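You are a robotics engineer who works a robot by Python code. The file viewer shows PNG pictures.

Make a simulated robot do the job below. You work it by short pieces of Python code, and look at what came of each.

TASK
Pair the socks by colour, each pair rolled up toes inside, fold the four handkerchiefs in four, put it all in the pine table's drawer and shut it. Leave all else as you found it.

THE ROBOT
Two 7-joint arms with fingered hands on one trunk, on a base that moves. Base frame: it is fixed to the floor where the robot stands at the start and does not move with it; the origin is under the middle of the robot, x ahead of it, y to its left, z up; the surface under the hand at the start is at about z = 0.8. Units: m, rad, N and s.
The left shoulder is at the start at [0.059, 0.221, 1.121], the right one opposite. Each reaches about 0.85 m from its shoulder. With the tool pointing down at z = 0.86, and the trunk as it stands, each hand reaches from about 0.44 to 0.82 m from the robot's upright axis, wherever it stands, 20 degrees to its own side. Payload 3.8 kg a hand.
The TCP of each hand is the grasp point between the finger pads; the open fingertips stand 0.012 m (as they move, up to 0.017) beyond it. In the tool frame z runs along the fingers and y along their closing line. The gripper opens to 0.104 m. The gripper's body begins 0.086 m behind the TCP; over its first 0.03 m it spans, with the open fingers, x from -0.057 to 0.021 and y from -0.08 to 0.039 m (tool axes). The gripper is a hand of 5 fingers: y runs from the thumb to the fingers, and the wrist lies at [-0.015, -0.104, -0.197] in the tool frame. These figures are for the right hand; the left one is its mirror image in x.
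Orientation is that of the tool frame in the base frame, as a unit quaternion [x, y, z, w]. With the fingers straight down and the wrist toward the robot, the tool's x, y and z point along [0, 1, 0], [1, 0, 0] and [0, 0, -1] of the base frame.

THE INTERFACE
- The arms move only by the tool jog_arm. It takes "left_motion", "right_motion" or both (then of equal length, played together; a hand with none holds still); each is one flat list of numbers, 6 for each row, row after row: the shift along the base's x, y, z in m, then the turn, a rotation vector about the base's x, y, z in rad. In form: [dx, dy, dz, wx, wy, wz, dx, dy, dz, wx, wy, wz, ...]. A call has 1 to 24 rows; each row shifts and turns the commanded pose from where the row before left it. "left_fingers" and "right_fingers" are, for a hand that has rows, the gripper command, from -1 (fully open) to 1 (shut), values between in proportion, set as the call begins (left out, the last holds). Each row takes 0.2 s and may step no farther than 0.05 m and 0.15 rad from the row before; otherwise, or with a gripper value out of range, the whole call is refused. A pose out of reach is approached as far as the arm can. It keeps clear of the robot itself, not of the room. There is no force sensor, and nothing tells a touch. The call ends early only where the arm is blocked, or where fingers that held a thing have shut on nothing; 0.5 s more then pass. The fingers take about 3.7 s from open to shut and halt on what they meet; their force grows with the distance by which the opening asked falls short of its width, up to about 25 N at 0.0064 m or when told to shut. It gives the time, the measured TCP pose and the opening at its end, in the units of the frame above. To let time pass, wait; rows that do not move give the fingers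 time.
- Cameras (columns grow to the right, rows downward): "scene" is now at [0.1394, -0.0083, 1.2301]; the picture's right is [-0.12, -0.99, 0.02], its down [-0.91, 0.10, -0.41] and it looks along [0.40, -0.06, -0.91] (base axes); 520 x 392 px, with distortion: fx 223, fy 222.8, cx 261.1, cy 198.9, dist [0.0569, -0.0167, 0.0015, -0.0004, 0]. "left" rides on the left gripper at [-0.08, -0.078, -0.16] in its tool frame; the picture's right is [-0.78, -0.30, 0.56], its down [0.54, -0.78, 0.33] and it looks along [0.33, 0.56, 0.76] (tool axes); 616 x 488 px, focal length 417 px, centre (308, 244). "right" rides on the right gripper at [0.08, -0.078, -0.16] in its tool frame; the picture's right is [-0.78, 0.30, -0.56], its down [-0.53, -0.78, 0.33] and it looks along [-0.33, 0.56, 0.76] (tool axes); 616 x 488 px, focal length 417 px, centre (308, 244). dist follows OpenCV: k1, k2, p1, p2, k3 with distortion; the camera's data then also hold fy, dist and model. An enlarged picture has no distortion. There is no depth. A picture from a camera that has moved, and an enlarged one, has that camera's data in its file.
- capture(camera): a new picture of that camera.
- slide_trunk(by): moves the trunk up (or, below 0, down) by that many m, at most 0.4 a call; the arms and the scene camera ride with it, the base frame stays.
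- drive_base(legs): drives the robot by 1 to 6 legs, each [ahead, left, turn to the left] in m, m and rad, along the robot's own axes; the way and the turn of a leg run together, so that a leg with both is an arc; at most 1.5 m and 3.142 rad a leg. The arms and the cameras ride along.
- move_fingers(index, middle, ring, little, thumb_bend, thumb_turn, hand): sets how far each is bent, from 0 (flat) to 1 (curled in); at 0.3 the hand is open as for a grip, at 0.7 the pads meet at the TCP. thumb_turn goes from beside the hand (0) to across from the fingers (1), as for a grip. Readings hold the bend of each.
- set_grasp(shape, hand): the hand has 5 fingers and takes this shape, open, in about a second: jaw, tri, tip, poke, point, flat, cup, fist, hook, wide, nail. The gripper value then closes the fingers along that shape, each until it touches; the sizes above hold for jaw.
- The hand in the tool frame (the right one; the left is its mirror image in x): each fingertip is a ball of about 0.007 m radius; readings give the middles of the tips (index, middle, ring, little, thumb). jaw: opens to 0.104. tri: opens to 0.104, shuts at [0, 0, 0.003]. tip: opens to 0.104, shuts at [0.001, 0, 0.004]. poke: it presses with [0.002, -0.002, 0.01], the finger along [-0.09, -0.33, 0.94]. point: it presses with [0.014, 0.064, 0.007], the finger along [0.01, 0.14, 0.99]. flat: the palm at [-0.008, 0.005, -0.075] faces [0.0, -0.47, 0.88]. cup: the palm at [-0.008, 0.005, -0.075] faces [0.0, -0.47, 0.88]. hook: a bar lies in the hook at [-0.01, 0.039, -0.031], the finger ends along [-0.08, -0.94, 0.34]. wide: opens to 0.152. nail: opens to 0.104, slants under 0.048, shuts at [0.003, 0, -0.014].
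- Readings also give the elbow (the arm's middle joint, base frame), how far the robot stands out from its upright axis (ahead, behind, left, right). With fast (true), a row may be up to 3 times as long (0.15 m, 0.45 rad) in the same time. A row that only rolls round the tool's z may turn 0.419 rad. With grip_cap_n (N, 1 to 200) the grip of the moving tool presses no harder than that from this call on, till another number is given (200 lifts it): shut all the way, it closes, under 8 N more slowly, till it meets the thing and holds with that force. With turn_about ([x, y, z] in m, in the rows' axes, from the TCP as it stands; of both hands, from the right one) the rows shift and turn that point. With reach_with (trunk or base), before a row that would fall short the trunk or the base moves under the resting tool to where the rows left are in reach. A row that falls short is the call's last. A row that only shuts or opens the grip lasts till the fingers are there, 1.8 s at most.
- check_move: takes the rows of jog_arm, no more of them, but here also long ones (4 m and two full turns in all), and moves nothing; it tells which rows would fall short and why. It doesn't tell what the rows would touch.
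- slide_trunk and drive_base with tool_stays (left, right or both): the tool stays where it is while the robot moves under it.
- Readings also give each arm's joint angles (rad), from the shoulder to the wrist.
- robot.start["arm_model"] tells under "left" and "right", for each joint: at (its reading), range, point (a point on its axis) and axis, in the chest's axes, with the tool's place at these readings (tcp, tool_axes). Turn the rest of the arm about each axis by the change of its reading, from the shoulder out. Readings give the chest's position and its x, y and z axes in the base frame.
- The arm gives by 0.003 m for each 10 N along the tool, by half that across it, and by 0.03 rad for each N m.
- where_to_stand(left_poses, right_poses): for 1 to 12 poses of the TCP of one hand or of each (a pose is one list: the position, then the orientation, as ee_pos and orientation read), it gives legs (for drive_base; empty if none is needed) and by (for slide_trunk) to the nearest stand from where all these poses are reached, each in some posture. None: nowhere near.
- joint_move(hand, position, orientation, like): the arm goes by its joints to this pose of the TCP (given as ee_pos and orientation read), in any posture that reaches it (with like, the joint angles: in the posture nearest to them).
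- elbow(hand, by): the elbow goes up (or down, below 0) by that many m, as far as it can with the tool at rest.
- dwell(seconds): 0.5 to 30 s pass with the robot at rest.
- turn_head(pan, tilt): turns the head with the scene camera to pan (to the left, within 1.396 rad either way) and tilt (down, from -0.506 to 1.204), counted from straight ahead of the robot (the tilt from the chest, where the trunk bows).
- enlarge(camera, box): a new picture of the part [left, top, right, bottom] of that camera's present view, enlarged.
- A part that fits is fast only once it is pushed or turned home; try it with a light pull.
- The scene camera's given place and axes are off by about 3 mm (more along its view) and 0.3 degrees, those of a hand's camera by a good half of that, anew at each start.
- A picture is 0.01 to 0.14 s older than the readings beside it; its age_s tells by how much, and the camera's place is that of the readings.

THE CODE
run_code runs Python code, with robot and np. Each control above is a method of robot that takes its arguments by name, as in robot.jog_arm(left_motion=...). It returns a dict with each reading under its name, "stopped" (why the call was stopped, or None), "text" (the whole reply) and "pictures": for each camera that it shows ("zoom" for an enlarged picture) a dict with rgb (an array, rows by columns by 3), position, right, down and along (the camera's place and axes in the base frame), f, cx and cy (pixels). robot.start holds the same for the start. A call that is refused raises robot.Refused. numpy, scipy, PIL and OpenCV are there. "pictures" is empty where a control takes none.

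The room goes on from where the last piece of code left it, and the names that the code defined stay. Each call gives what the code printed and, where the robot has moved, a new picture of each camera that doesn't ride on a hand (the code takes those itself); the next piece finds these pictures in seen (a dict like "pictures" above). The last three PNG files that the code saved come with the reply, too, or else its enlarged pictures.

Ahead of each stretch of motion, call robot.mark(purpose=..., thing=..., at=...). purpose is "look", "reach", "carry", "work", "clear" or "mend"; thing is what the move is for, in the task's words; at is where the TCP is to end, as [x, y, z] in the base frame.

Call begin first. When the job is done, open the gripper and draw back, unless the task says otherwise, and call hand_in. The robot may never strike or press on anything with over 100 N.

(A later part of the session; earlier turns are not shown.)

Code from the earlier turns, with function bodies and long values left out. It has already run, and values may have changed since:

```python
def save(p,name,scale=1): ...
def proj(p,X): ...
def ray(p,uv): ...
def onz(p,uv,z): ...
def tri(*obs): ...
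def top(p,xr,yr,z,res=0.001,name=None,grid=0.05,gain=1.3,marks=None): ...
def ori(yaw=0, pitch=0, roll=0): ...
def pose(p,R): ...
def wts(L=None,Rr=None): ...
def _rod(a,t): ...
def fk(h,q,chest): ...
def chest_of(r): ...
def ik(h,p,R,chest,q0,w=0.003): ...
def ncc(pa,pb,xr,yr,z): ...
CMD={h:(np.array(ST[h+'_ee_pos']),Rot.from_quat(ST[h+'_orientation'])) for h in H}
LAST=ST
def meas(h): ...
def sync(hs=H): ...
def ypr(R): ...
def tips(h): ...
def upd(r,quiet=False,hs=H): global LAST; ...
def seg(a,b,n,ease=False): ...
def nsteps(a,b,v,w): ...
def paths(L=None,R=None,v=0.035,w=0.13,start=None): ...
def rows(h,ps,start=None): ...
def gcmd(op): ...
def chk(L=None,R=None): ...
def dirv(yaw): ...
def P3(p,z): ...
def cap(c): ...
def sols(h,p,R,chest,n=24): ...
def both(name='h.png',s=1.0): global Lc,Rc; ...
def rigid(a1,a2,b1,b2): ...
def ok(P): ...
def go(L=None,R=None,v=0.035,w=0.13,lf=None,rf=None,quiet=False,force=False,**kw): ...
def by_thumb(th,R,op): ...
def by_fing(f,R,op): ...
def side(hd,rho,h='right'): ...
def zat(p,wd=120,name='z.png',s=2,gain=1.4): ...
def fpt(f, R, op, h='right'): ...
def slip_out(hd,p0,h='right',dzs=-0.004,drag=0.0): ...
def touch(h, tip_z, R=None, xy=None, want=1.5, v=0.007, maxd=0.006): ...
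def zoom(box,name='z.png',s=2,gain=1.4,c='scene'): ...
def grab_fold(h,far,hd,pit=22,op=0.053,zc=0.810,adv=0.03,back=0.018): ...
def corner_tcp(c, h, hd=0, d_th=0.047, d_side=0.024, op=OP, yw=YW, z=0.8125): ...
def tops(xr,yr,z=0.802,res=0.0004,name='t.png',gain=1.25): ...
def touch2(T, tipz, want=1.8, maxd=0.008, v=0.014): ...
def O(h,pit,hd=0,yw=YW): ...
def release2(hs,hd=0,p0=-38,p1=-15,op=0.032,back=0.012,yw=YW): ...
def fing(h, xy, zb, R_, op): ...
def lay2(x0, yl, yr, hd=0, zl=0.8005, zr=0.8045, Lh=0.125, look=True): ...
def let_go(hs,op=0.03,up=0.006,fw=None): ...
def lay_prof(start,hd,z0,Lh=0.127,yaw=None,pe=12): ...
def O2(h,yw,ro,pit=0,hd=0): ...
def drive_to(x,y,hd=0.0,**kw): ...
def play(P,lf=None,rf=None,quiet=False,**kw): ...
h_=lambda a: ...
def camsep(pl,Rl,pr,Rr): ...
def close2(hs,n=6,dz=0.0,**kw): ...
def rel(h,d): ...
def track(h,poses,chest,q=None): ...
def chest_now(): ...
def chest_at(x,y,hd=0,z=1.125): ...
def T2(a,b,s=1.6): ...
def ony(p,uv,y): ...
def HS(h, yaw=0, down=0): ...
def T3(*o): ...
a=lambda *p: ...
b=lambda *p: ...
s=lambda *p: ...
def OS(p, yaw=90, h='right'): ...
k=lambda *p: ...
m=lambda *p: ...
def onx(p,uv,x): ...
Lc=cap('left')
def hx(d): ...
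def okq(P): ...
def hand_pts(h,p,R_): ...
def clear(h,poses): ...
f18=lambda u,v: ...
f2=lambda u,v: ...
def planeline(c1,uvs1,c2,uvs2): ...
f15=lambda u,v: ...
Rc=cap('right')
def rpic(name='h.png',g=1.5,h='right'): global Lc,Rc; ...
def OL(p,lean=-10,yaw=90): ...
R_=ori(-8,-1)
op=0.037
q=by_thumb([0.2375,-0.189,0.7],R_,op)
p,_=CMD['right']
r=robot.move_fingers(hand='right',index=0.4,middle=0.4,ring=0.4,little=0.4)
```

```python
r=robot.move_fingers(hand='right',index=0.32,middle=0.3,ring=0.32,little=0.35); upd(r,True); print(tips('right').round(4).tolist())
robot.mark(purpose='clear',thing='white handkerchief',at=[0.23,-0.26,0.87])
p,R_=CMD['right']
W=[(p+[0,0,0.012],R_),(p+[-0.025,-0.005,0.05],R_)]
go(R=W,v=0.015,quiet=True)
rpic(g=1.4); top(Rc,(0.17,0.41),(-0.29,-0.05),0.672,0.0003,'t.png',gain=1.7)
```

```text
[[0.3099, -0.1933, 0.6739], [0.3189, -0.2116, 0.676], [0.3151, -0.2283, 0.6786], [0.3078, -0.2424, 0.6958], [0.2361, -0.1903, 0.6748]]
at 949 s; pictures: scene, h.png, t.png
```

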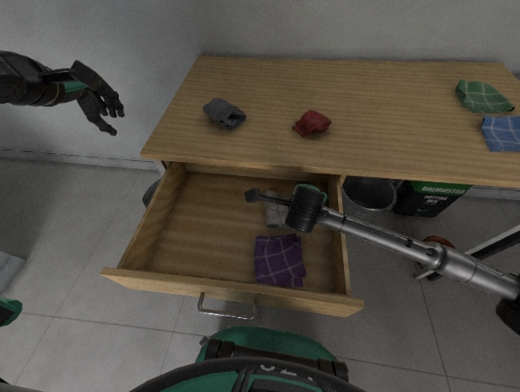

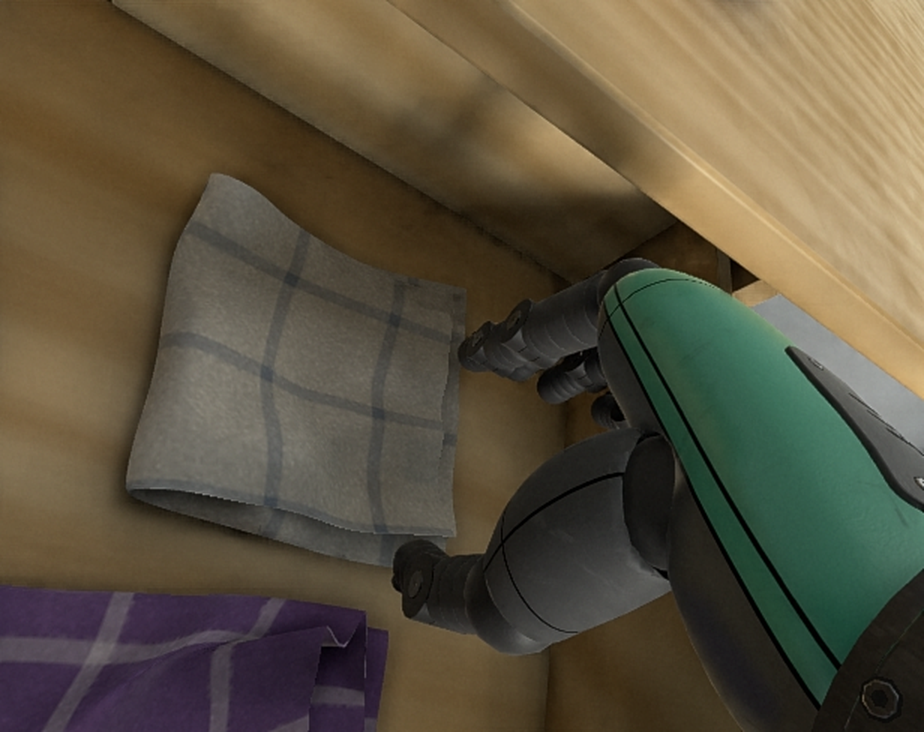

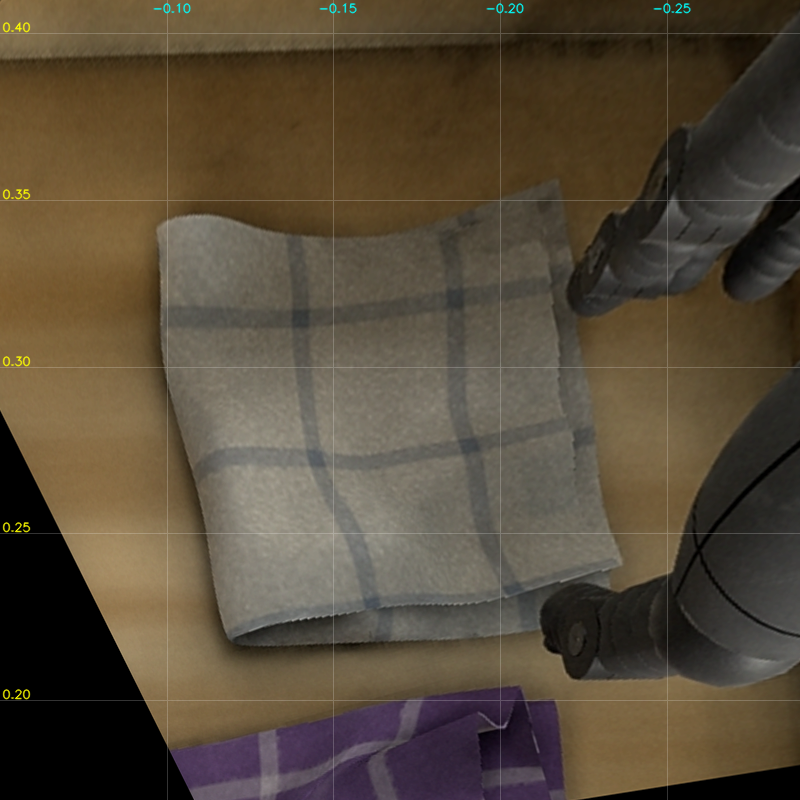

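```python
robot.mark(purpose='mend',thing='purple handkerchief',at=[0.162,-0.2,0.676])
R_=ori(-20,1); op=0.034
q=np.array([0.183,-0.207,0.7])-R_.apply([0.006,op/2+0.007,0.004]); print(q,q+R_.apply([0,-op/2-0.007,0]), clear('right',[(P3(q,0.72),R_),(P3(q,0.677),R_)]))
go(R=[(P3(q,0.722),R_)],rf=gcmd(op),v=0.016)
rpic(g=1.5); top(Rc,(0.04,0.26),(-0.29,-0.07),0.672,0.0003,'t.png',gain=1.8,marks=[t[:2] for t in tips('right')]); print(LAST['right_bend'])
```

```text
[ 0.1585 -0.2045  0.7044] [ 0.1359 -0.1962  0.7048] [('front', 0.031), ('front', 0.017)]
R [ 0.1584 -0.2049  0.7223] ypr [-20.    1.    0.2] err mm [-0.1 -0.4  0.3] op 0.0345 tipz [0.7118 0.7121 0.7142 0.7264 0.7133]
t 950.9 base [-0.2239, -0.1798, 0.003] chest [-0.2028, -0.1807, 1.1256]
[0.57, 0.58, 0.57, 0.57, 0.58, 1.0]
at 951 s; pictures: scene, h.png, t.png
```

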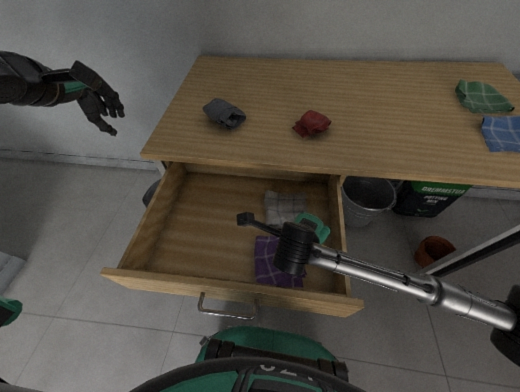

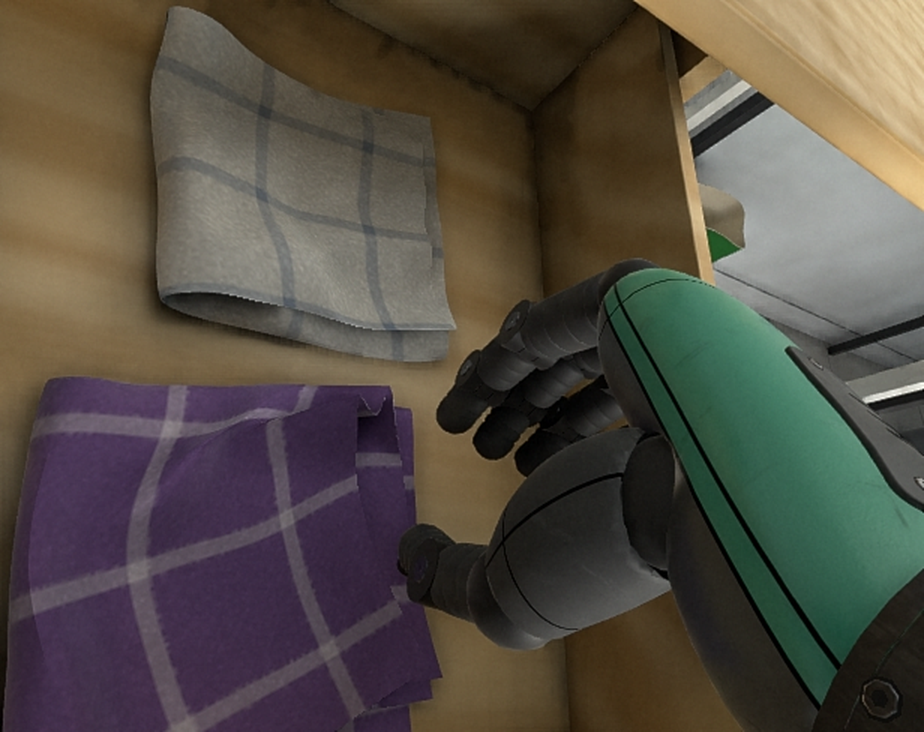

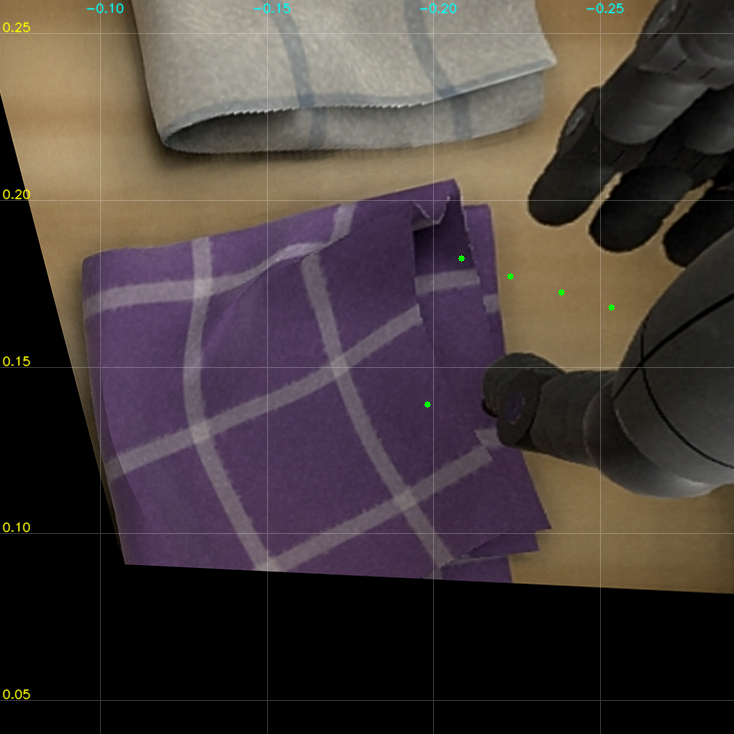

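```python
R_=ori(-20,2)
touch2({'right':([0.1565,-0.199],R_)},{'right':0.6655},want=1.8,maxd=0.004); print(tips('right').round(4).tolist())
r=robot.move_fingers(hand='right',thumb_bend=0.42); upd(r,True); print(tips('right').round(4).tolist())
rpic(g=1.5); top(Rc,(0.04,0.26),(-0.29,-0.07),0.672,0.0003,'t.png',gain=1.8,marks=[t[:2] for t in tips('right')])
```

```text
right give 1.8 cmd z 0.6764 tipz [0.6663 0.6665 0.6698 0.682  0.6681]
[[0.1803, -0.2026, 0.6733], [0.1764, -0.218, 0.6735], [0.1711, -0.2329, 0.6768], [0.1668, -0.2477, 0.689], [0.1344, -0.1907, 0.6751]]
[[0.1801, -0.2013, 0.6735], [0.1759, -0.2183, 0.6733], [0.1707, -0.2331, 0.6767], [0.1663, -0.2479, 0.6889], [0.1148, -0.188, 0.6766]]
at 953 s; pictures: scene, h.png, t.png
```

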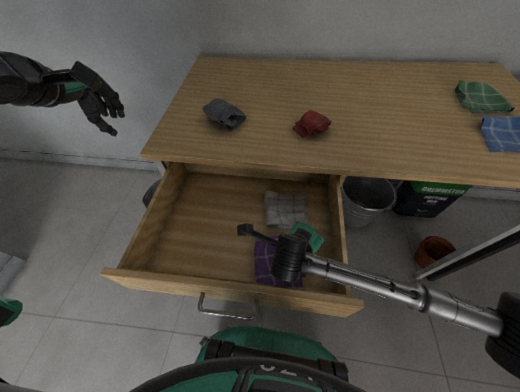

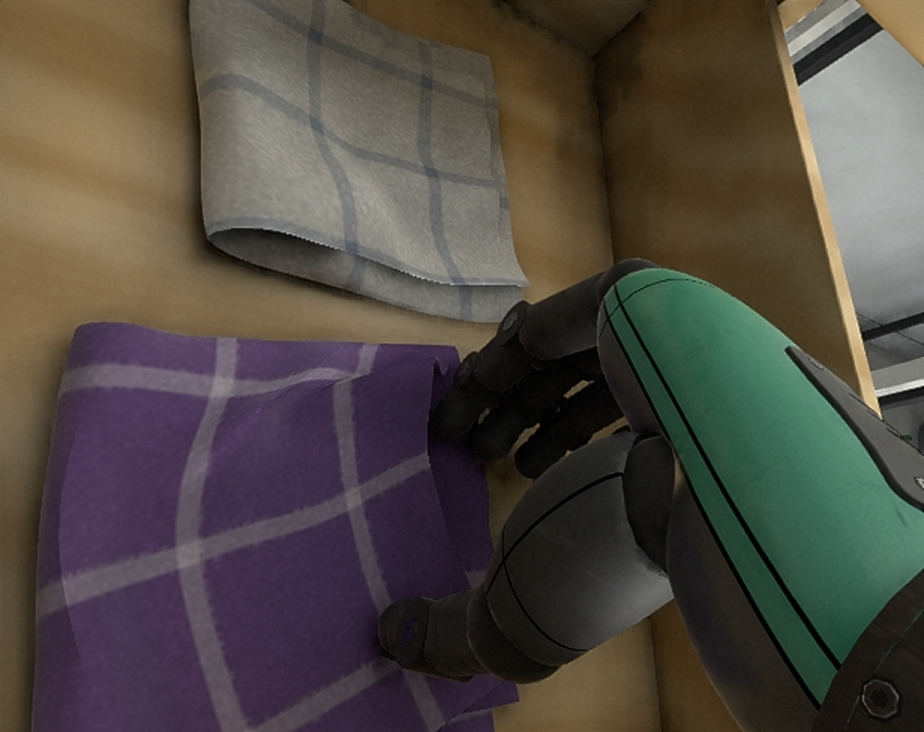

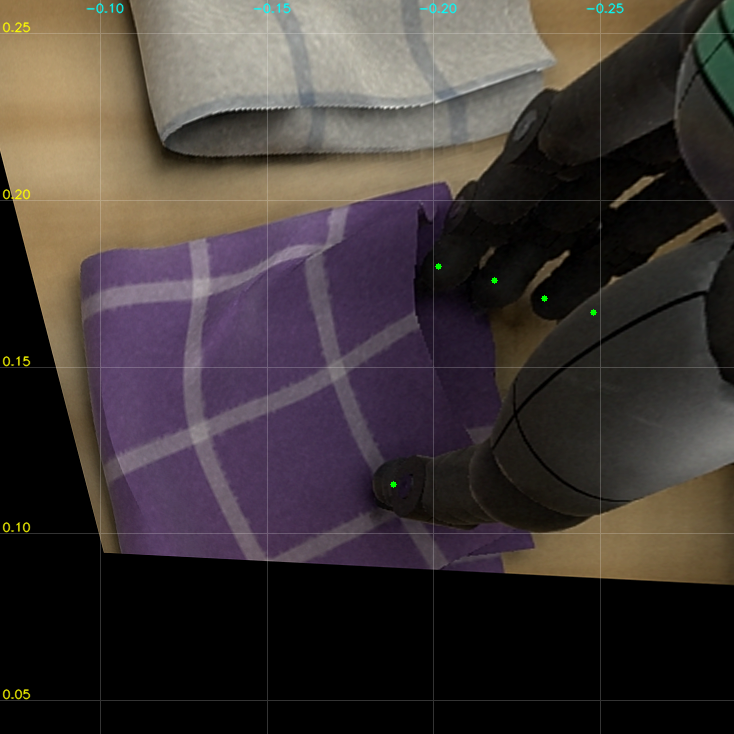

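```python
r=robot.move_fingers(hand='right',thumb_bend=0.6); upd(r,True)
p,R0=CMD['right']; R_=ori(-20,-0.2); t=np.array([0.006,0.024,0.004])
play({'right':[(p+R0.apply(t)-R_.apply(t)-[0,0,0.0004],R_)]},quiet=True); print(tips('right').round(4).tolist(),(meas('right')[0]-CMD['right'][0])*1000)
r=robot.move_fingers(hand='right',thumb_bend=0.42); upd(r,True); print(tips('right').round(4).tolist())
rpic(g=1.5); top(Rc,(0.04,0.26),(-0.29,-0.07),0.672,0.0003,'t.png',gain=1.8,marks=[t[:2] for t in tips('right')])
```

```text
[[0.181, -0.2011, 0.674], [0.1754, -0.2173, 0.6741], [0.1701, -0.2321, 0.6775], [0.1654, -0.2468, 0.6898], [0.1361, -0.1906, 0.6751]] [-0.2421  0.3425  2.9833]
[[0.1819, -0.2011, 0.6736], [0.1763, -0.2173, 0.6737], [0.171, -0.2321, 0.6771], [0.1663, -0.2468, 0.6894], [0.1164, -0.1864, 0.6741]]
at 956 s; pictures: scene, h.png, t.png
```

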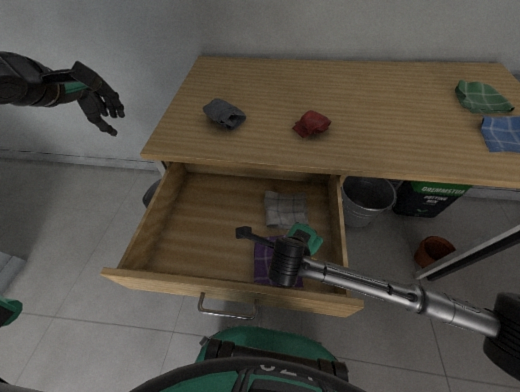

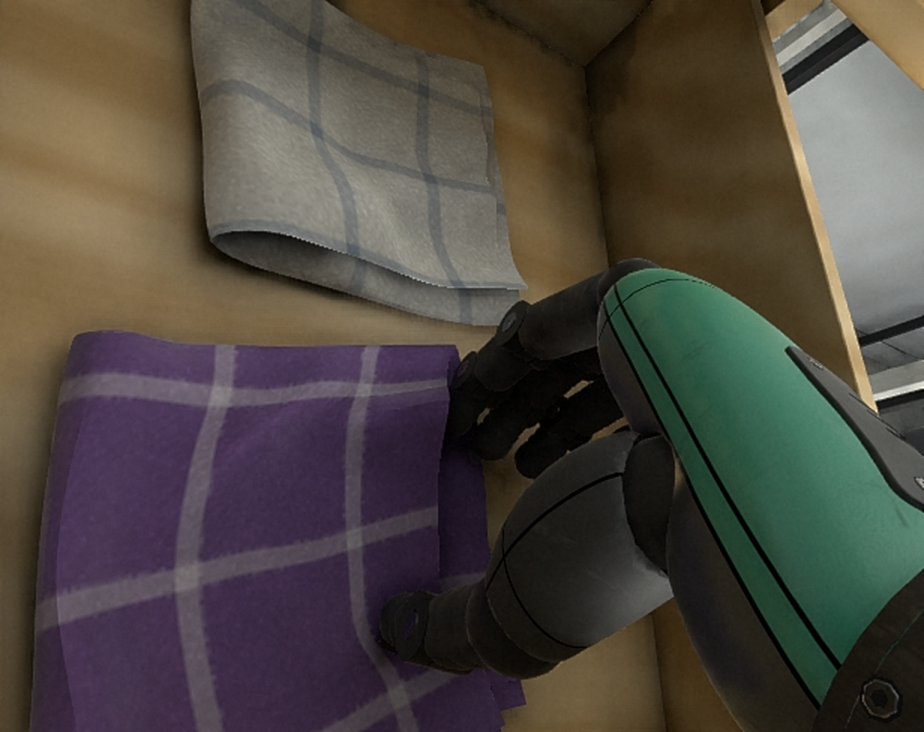

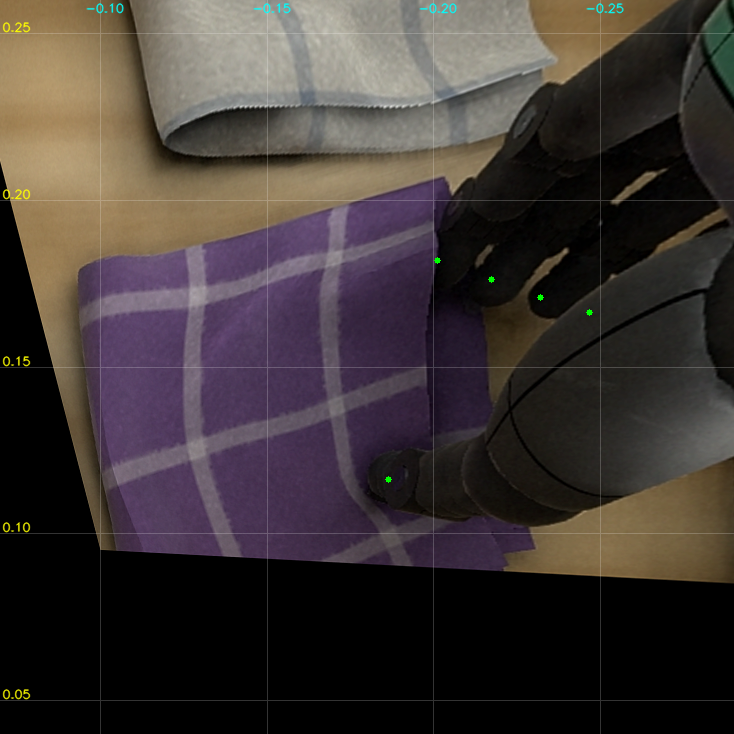

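```python
robot.mark(purpose='clear',thing='purple handkerchief',at=[0.17,-0.50,0.96])
p,R_=CMD['right']
W=[(p+[0.001,-0.001,0.007],R_),(p+[0.006,-0.012,0.02],R_),(p+[0.025,-0.015,0.07],R_),((0.2,-0.25,0.85),ori(-15,0)),((0.2,-0.40,0.93),ori(-10,0)),((0.18,-0.52,0.96),ori(-5,0))]
print(clear('right',W))
go(R=W,v=[0.007,0.012,0.025,0.04,0.045,0.045])
z=zat([0.22,-0.16,0.68],170,'z.png',2,1.6)
z2=zat([0.62,-0.75,0.8],110,'z2.png',2,1.3)
```

```text
[('front', 0.014), ('front', 0.019), ('rwall', 0.026), ('rwall', 0.07), ('top', 0.155), ('top', 0.192)]
R [ 0.1794 -0.5212  0.9602] ypr [-5.1 -0.3  0.3] err mm [-0.6 -1.2  0.2] op 0.0531 tipz [0.9493 0.9493 0.9526 0.9648 0.9502]
t 959.5 base [-0.2239, -0.1797, 0.005] chest [-0.2029, -0.1811, 1.1255]
at 959 s; pictures: scene, z.png, z2.png
```

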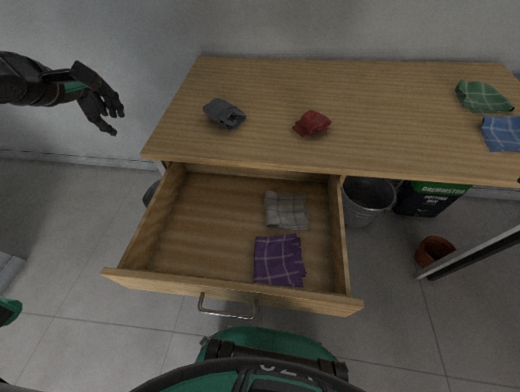

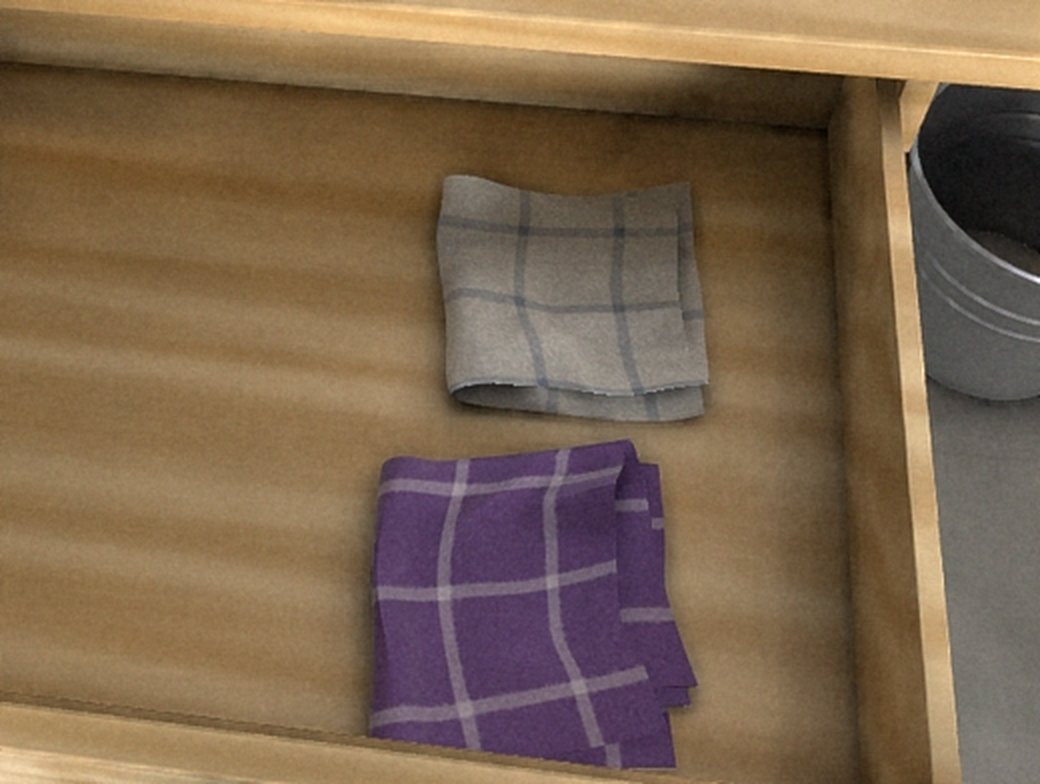

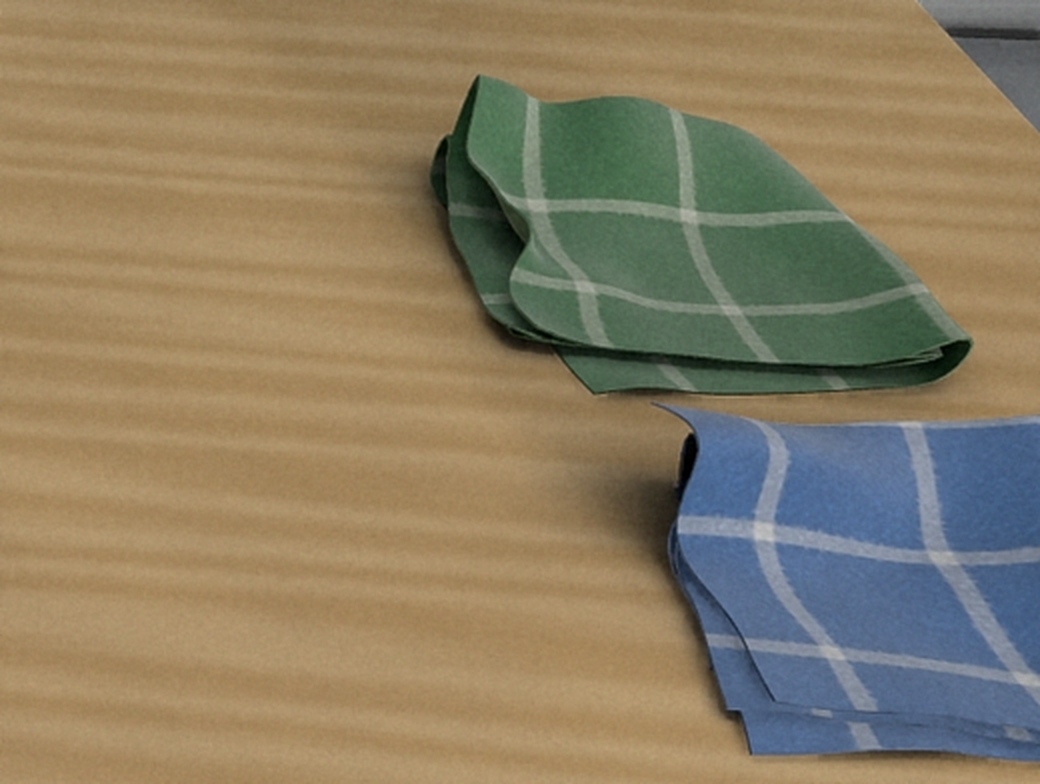

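```python
robot.mark(purpose='reach',thing='blue handkerchief',at=[0.53,-0.80,0.82])
bx,by,bh=LAST['robot x, y, heading']
r=robot.drive_base(legs=[[0.0,-0.385,0.0],[0.325,-0.10,0.0]]); upd(r,True); sync(); upd(r)
z=zat([0.61,-0.75,0.8],170,'z.png',2,1.3); top(z,(0.42,0.82),(-0.88,-0.62),0.805,0.0004,'t.png')
```

```text
L [ 0.6218 -0.27    0.9311] ypr [  9.8 -10.    0. ] err mm [0. 0. 0.] op 0.0348 tipz [0.9245 0.9249 0.9281 0.9411 0.9158]
R [ 0.5036 -1.0115  0.961 ] ypr [-5.3 -0.4  0.3] err mm [0. 0. 0.] op 0.0531 tipz [0.9501 0.9501 0.9534 0.9657 0.9509]
t 964.9 base [0.0999, -0.6715, 0.0] chest [0.1219, -0.6705, 1.1256]
at 965 s; pictures: scene, z.png, t.png
```

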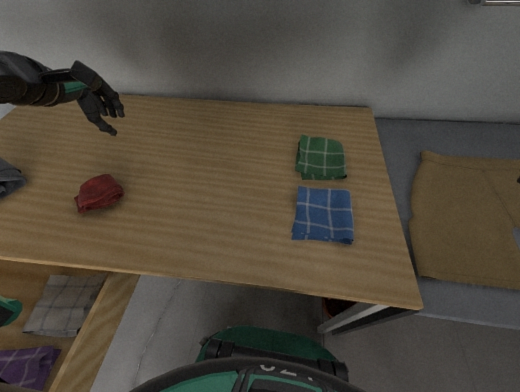

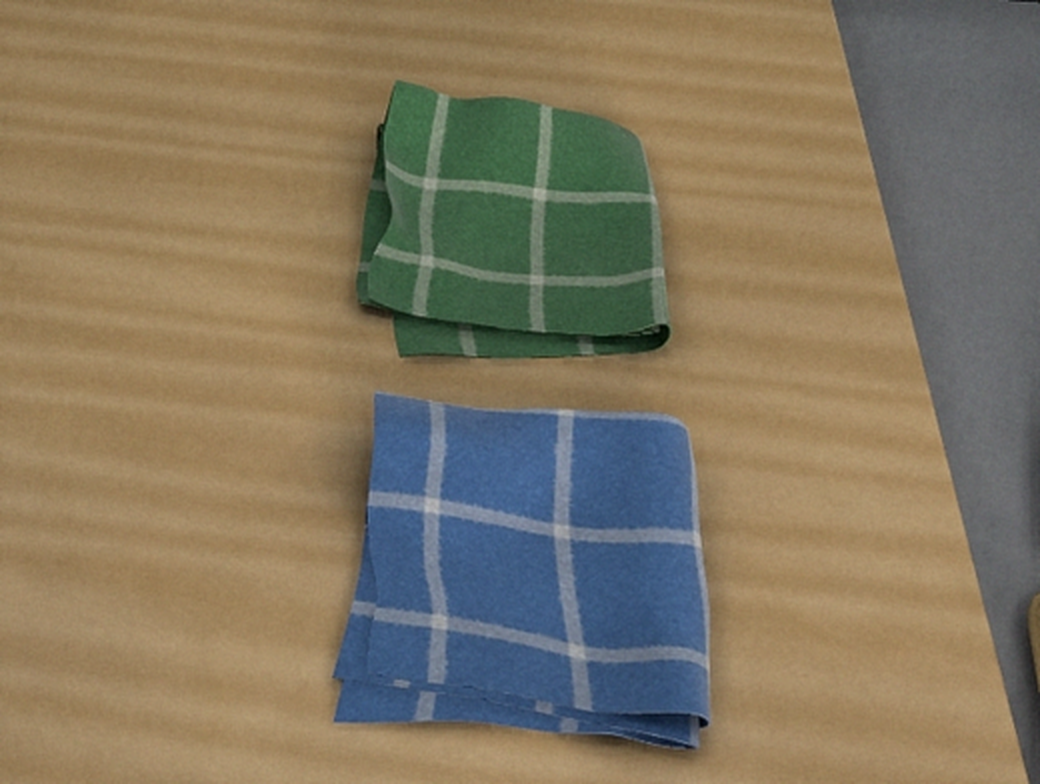

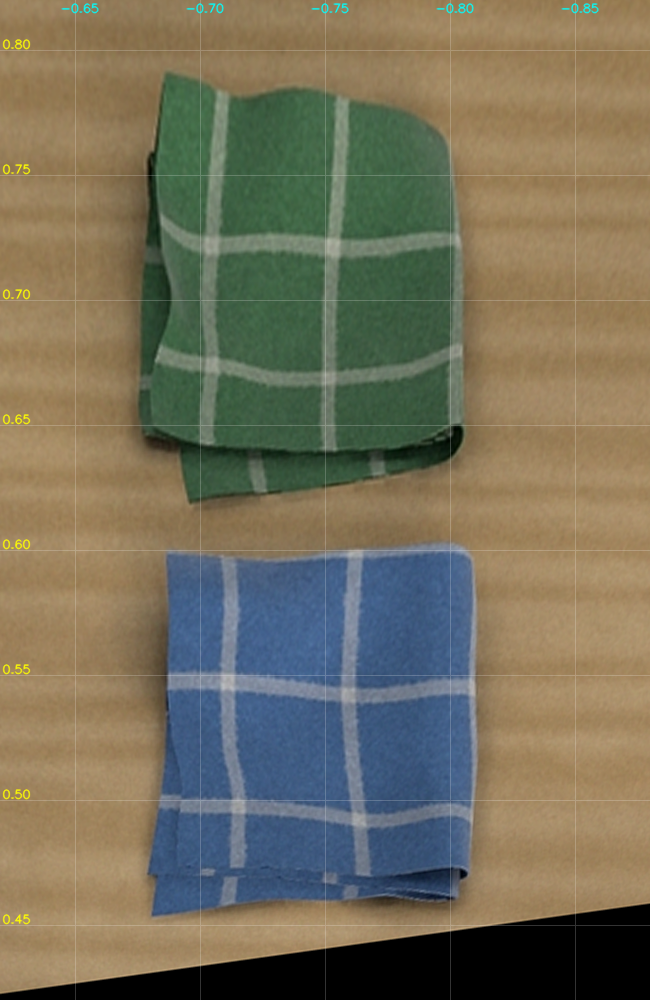

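```python
def carry_path(x0,y0,xd,lean=0):
    return [((x0,y0+0.03,0.87),ori(-90,2)),((x0,y0,0.812),ori(-90,2)),((x0,y0+0.025,0.885),ori(-90,20)),((x0-0.005,y0+0.075,0.94),ori(-88,33)),((min(x0,0.56),-0.58,0.99),ori(-50,36)),((0.48,-0.36,1.0),ori(5,36)),((0.36,-0.17,0.98),ori(55,38)),((xd,-0.08,0.90),OL(38,lean)),((xd,-0.08,0.80),OL(38,lean)),((xd,-0.02,0.75),OL(38,lean)),((xd,0.04,0.686),OL(35,lean)),((xd,0.06,0.70),OL(28,lean)),((xd,0.04,0.84),OL(15,lean))]
for x0,y0,xd in ((0.529,-0.795,0.125),(0.697,-0.79,0.28),(0.529,-0.795,0.28),(0.697,-0.79,0.125)):
    W=carry_path(x0,y0,xd); o,t=okq({'left':W}); print(x0,xd,o,'' if o else t[:260]); print(clear('left',W[7:]))
track('left',carry_path(0.529,-0.795,0.125),chest_now())
```

```text
0.529 0.125 False left hand would fall short: row 8, 9, 10, 11 (row 8: joint 2 at its end (1 is at the shoulder); short by 0.081 m and 0.192 rad; another posture of the arm reaches the last pose; with reach_with the robot looks for a place from which the rows are in reach)
left
[('front', 0.094), ('front', 0.02), ('front', 0.02), ('front', 0.02), ('lwall', 0.017), ('front', 0.045)]
0.697 0.28 True 
[('top', 0.079), ('top', 0.031), ('top', 0.031), ('lwall', 0.021), ('lwall', 0.017), ('top', 0.038)]
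0.529 0.28 True 
[('top', 0.079), ('top', 0.031), ('top', 0.031), ('lwall', 0.021), ('lwall', 0.017), ('top', 0.038)]
0.697 0.125 False left hand would fall short: row 8, 9, 10, 11 (row 8: joint 2 at its end (1 is at the shoulder); short by 0.081 m and 0.192 rad; another posture of the arm reaches the last pose; with reach_with the robot looks for a place from which the rows are in reach)
left
[('front', 0.094), ('front', 0.02), ('front', 0.02), ('front', 0.02), ('lwall', 0.017), ('front', 0.045)]
[ 0.529 -0.765  0.87 ] [ 1.25  0.35 -1.17  1.75  1.33 -1.26 -0.33] err 0.0001 elbow [ 0.416 -0.374  0.994]
[ 0.529 -0.795  0.812] [ 1.18  0.27 -1.25  1.63  1.24 -1.16 -0.37] err 0.0 elbow [ 0.411 -0.399  0.973]
[ 0.529 -0.77   0.885] [ 1.42  0.15 -1.26  1.57  1.31 -1.53 -0.23] err 0.0 elbow [ 0.442 -0.434  1.036]
[ 0.524 -0.72   0.94 ] [ 1.56  0.15 -1.26  1.58  1.4  -1.78 -0.15] err 0.0 elbow [ 0.451 -0.434  1.076]
[ 0.529 -0.58   0.99 ] [ 1.58  0.54 -1.12  1.79  1.5  -1.94  0.33] err 0.0 elbow [ 0.423 -0.321  1.089]
[ 0.48 -0.36  1.  ] [ 1.54  1.35 -1.04  2.03  1.67 -1.87  0.76] err 0.0001 elbow [ 0.25  -0.17   1.116]
[ 0.36 -0.17  0.98] [ 1.6   2.07 -1.24  1.98  1.73 -1.74  0.9 ] err 0.0 elbow [ 0.049 -0.179  1.144]
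[ 0.125 -0.08   0.9  ] [ 0.45  2.54 -1.7   1.8   2.83 -0.81  0.12] err 0.0178 elbow [ 0.096 -0.259  1.333]
[ 0.125 -0.08   0.8  ] [ 0.49  2.36 -1.8   1.84  2.82 -0.52  0.12] err 0.0 elbow [ 0.096 -0.223  1.294]
[ 0.125 -0.02   0.75 ] [ 0.62  2.11 -1.89  1.5   2.83 -0.6   0.1 ] err 0.0 elbow [ 0.099 -0.184  1.229]
[0.125 0.04  0.686] [ 1.02  1.85 -2.25  1.09  2.83 -0.65  0.07] err 0.0002 elbow [ 0.105 -0.162  1.144]
[0.125 0.06  0.7  ] [ 0.94  1.91 -2.14  1.18  2.75 -0.52  0.13] err 0.0 elbow [ 0.098 -0.166  1.162]
[0.125 0.04  0.84 ] [ 0.49  2.4  -1.76  1.74  2.67 -0.27  0.25] err 0.0001 elbow [ 0.095 -0.23   1.302]
at 965 s; pictures: scene
```

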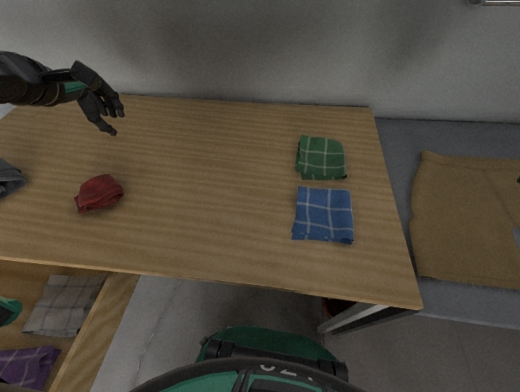

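```python
robot.mark(purpose='reach',thing='green handkerchief',at=[0.697,-0.79,0.812])
W=[((0.66,-0.55,0.93),ori(-45,-2)),((0.695,-0.765,0.89),ori(-85,2)),((0.697,-0.79,0.852),ori(-90,2))]
go(L=W,lf=gcmd(0.03),v=[0.045,0.04,0.025],w=0.14)
rpic(g=1.3,h='left'); top(Lc,(0.58,0.80),(-0.87,-0.65),0.806,0.0003,'t.png',gain=1.3,marks=[t[:2] for t in tips('left')]); print(LAST['left_joint angles'])
```

```text
L [ 0.6974 -0.7902  0.8513] ypr [-89.9   1.9  -0.2] err mm [ 0.4 -0.2 -0.7] op 0.0313 tipz [0.839  0.8391 0.8432 0.8555 0.8419]
t 968.4 base [0.0998, -0.6715, 0.0] chest [0.1225, -0.6707, 1.1258]
[1.454, -0.103, -1.101, 0.661, 1.492, -1.253, -0.956]
at 968 s; pictures: scene, h.png, t.png
```

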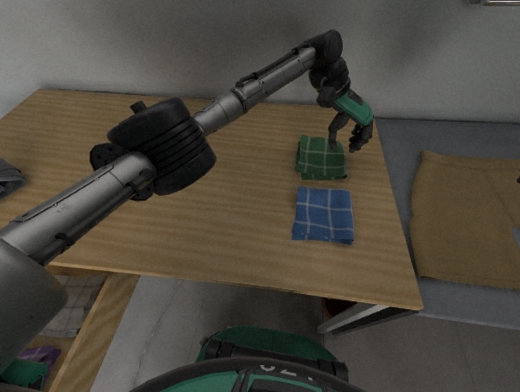

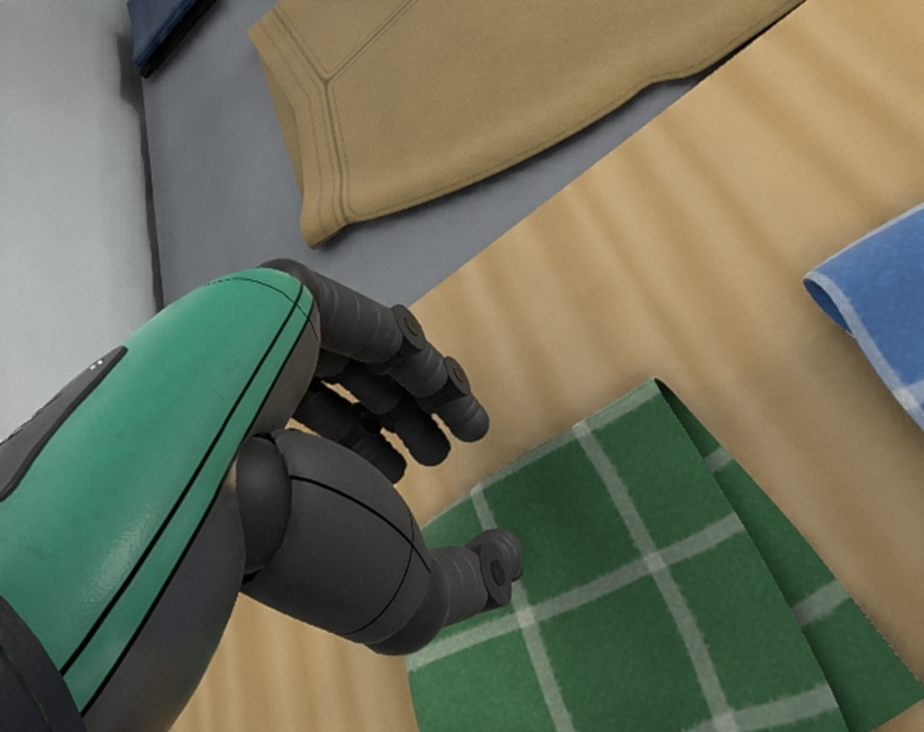

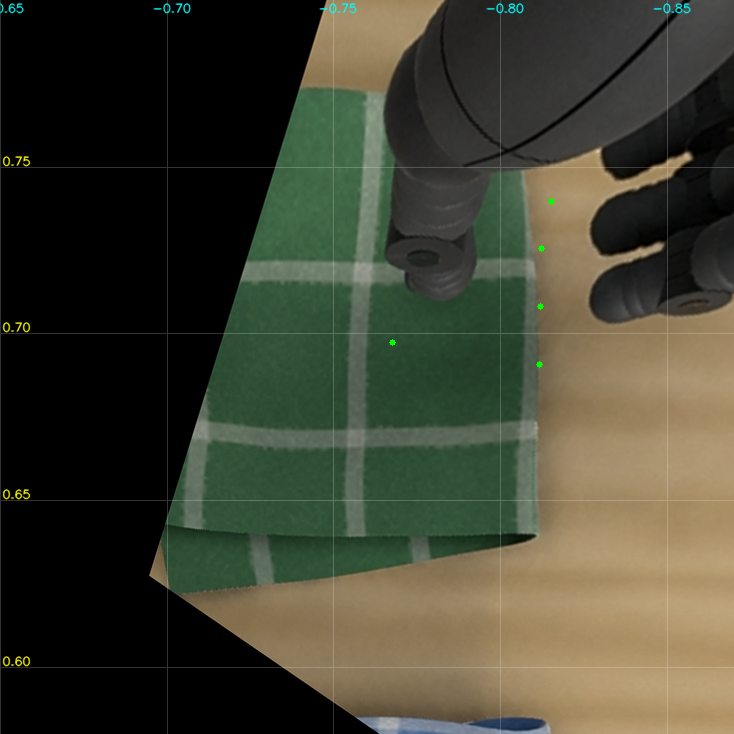

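```python
R_=ori(-90,2)
touch2({'left':([0.701,-0.798],R_)},{'left':0.7995},want=1.6)
p,_=CMD['left']
play({'left':[(p,R_)]*3},lf=gcmd(0.013),quiet=True); print(LAST['left_opening'],LAST['left_bend'])
r=robot.move_fingers(hand='left',index=0.72,middle=0.68,ring=0.65,little=0.63,thumb_bend=0.71); upd(r,True); print(LAST['left_opening'],LAST['left_bend'],LAST['left_fingertips'])
robot.mark(purpose='carry',thing='green handkerchief',at=[0.285,0.04,0.686])
go(L=[(p+[0,0.002,0.028],ori(-90,10))],v=0.01); print(LAST['left_opening'],LAST['left_bend'],LAST['left_fingertips'])
rpic(g=1.3,h='left'); z=zat([0.69,-0.76,0.82],80,'z.png',2,1.3)
```

```text
left give 3.0 cmd z 0.8099 tipz [0.8013 0.8007 0.8049 0.8172 0.804 ]
0.0119 [0.69, 0.68, 0.69, 0.69, 0.67, 1.0]
0.0006 [0.7, 0.68, 0.65, 0.63, 0.67, 1.0] [[-0.0057, 0.0069, 0.0028], [0.01, 0.0101, 0.0038], [0.0281, 0.0141, 0.0004], [0.0426, 0.0175, -0.0122], [0.0001, -0.0071, 0.002]]
L [ 0.7    -0.7948  0.8365] ypr [-89.9  10.3   0. ] err mm [-1.   1.2 -1.4] op 0.0006 tipz [0.8262 0.824  0.8266 0.8384 0.8272]
t 974.7 base [0.0998, -0.6714, 0.0] chest [0.1227, -0.6708, 1.126]
0.0006 [0.71, 0.68, 0.65, 0.63, 0.68, 1.0] [[-0.0061, 0.0057, 0.0023], [0.0109, 0.0101, 0.0038], [0.0281, 0.0141, 0.0004], [0.0426, 0.0175, -0.0122], [0.0005, -0.009, 0.004]]
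at 975 s; pictures: scene, h.png, z.png
```

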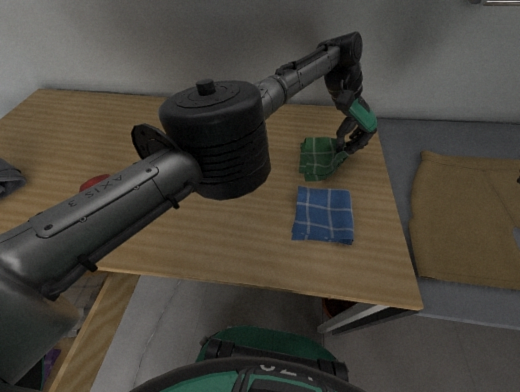

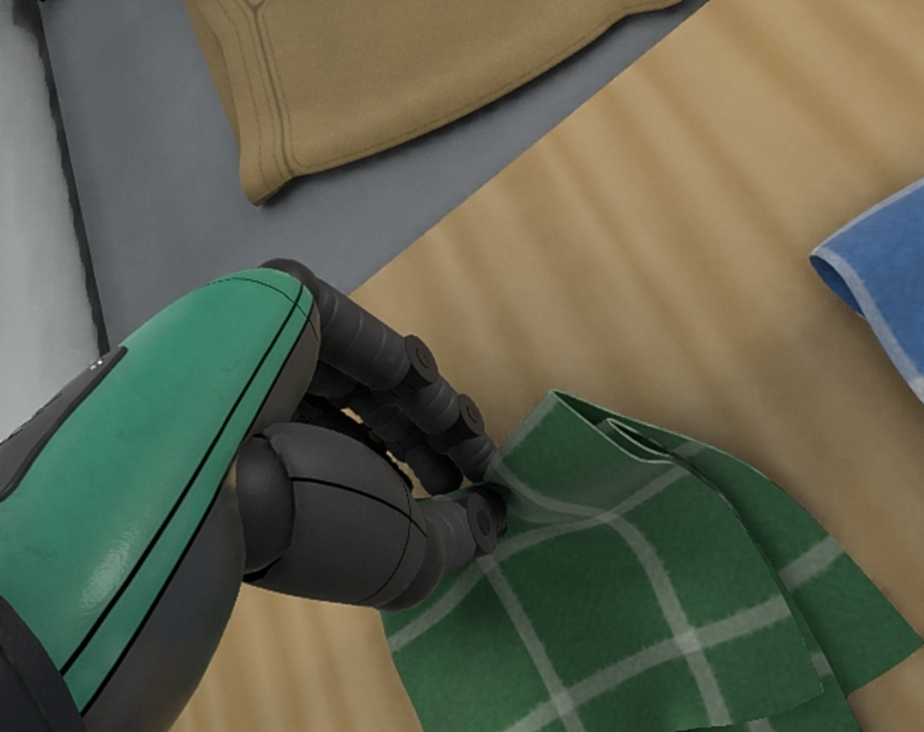

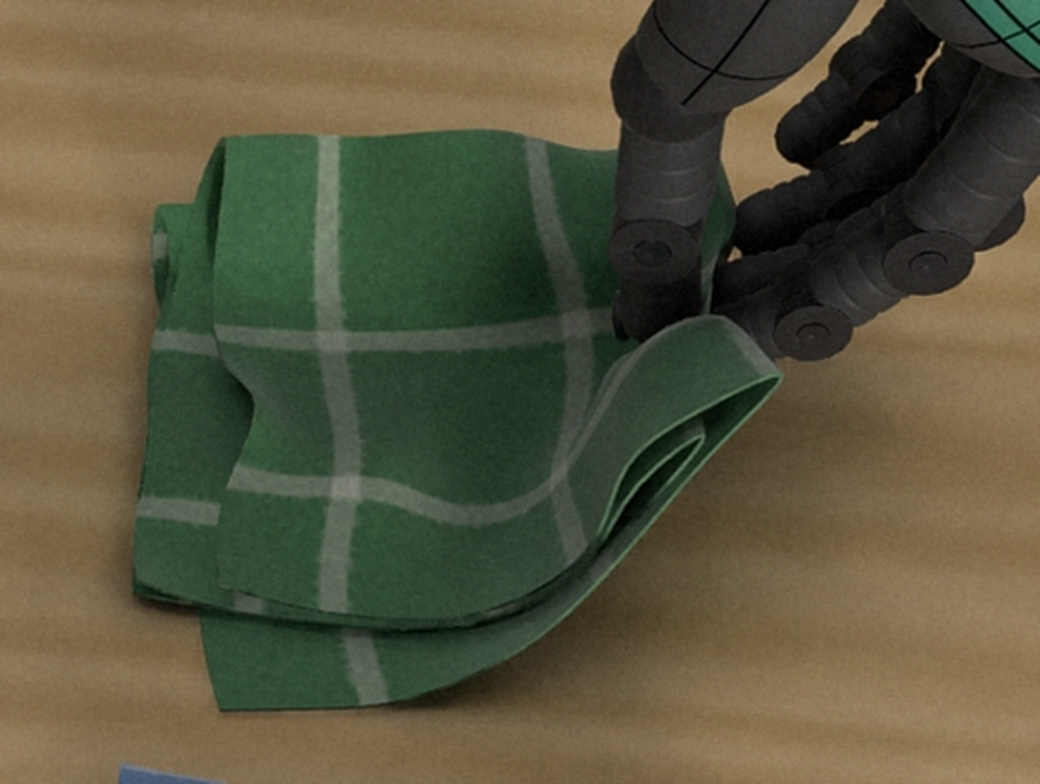

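```python
W=[((0.698,-0.772,0.88),ori(-90,24)),((0.69,-0.725,0.935),ori(-88,36)),((0.65,-0.66,0.975),ori(-72,38))]
go(L=W,v=0.02,w=0.1); print(LAST['left_opening'],LAST['left_bend'])
rpic(g=1.3,h='left'); z=zat([0.65,-0.66,0.92],100,'z.png',2,1.3)
```

```text
CHECK: left hand would fall short: row 1, 3 (row 1: the arm is stretched; short by 0.008 m and 0.035 rad; another posture of the arm reaches the last pose; with reach_with the robot looks for a place from which the rows are in reach)
Traceback (most recent call last):
  File "code361", line 3, in <module>
    go(L=W,v=0.02,w=0.1); print(LAST['left_opening'],LAST['left_bend'])
    ~~^^^^^^^^^^^^^^^^^^
  File "code16", line 12, in go
    if not force and not ok(P): raise RuntimeError('out of reach')
                                ^^^^^^^^^^^^^^^^^^^^^^^^^^^^^^^^^^
RuntimeError: out of reach
at 975 s; pictures: scene
```

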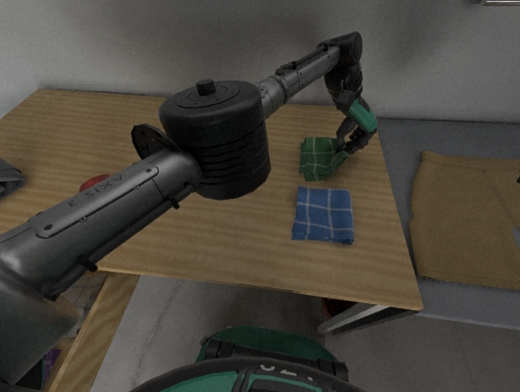

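```python
W=[((0.697,-0.77,0.88),OL(20,-5,-90)),((0.685,-0.72,0.935),OL(32,-6,-88)),((0.64,-0.65,0.975),OL(38,-3,-72))]
go(L=W,v=0.02,w=0.1); print(LAST['left_opening'],LAST['left_bend'])
rpic(g=1.3,h='left'); z=zat([0.64,-0.65,0.92],100,'z.png',2,1.3)
```

```text
L [ 0.6411 -0.6494  0.974 ] ypr [-69.8  37.1   3.8] err mm [ 1.1  0.6 -1. ] op 0.0006 tipz [0.9614 0.9585 0.9597 0.9684 0.9693]
t 977.6 base [0.0998, -0.6714, 0.0] chest [0.1222, -0.6707, 1.1265]
0.0006 [0.71, 0.68, 0.65, 0.63, 0.68, 1.0]
at 978 s; pictures: scene, h.png, z.png
```

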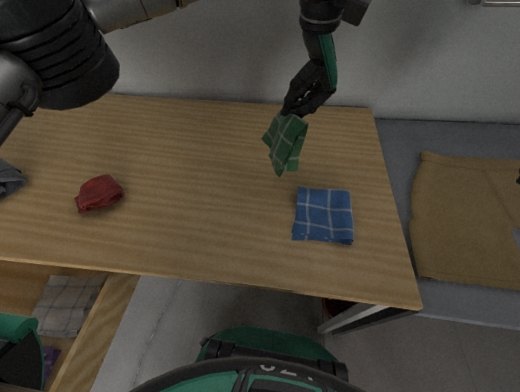

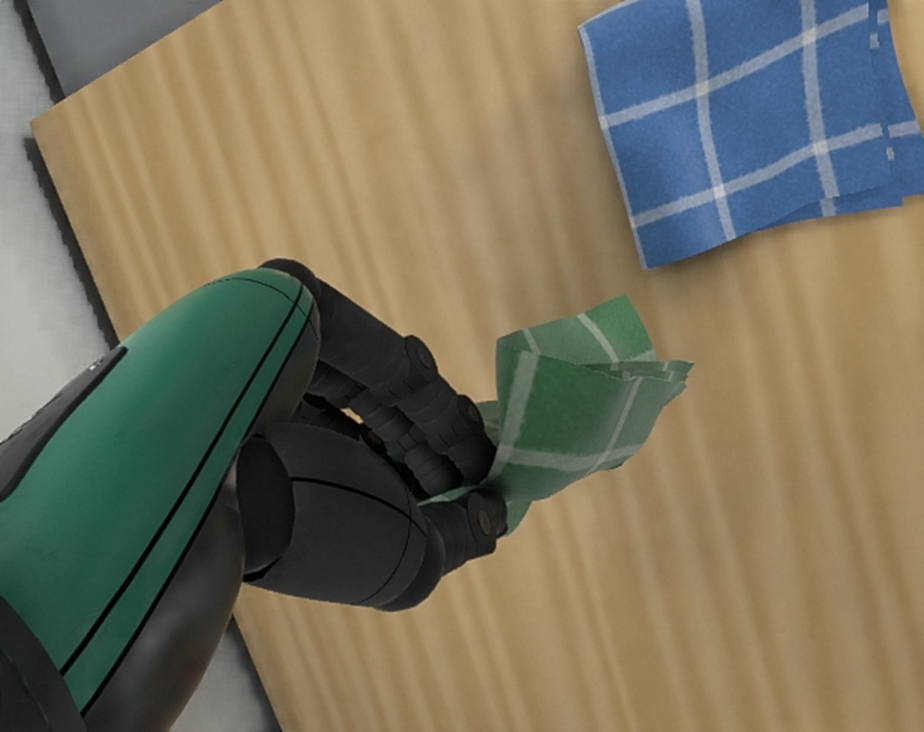

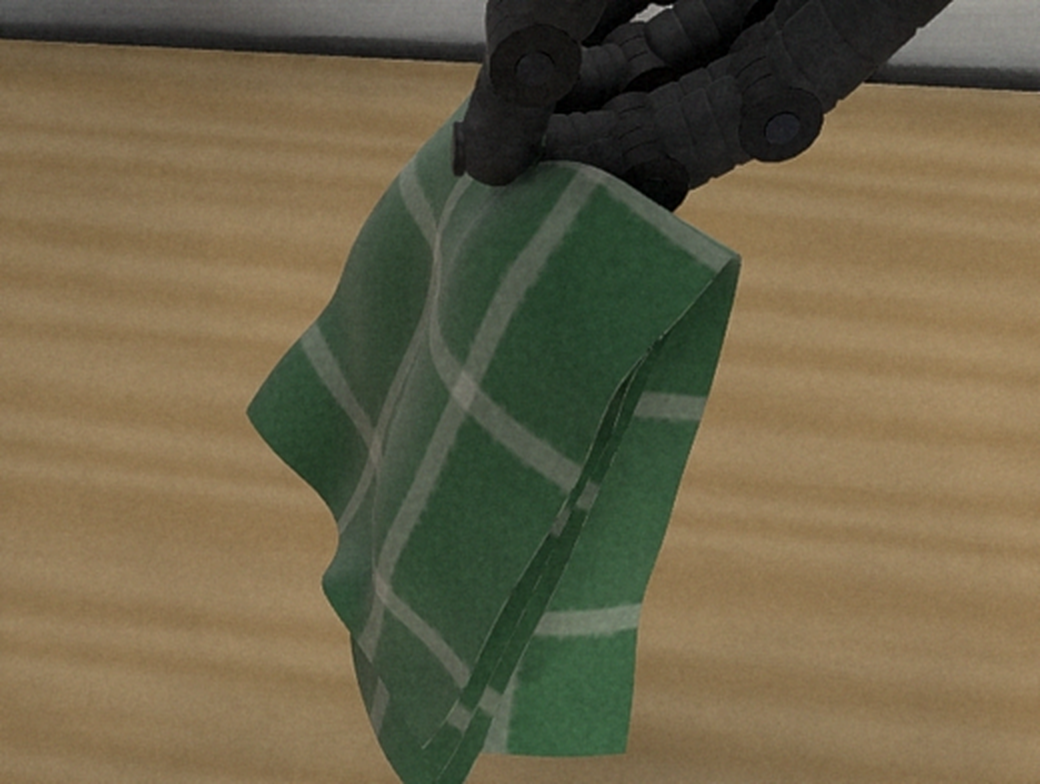

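```python
Z1=zat([0.635,-0.64,0.895],110,'z.png',2,1.6); Z2=zoom([290,170,490,370],'z2.png',1.5,1.4,'left')
```

```text
at 980 s; pictures: z.png, z2.png
```

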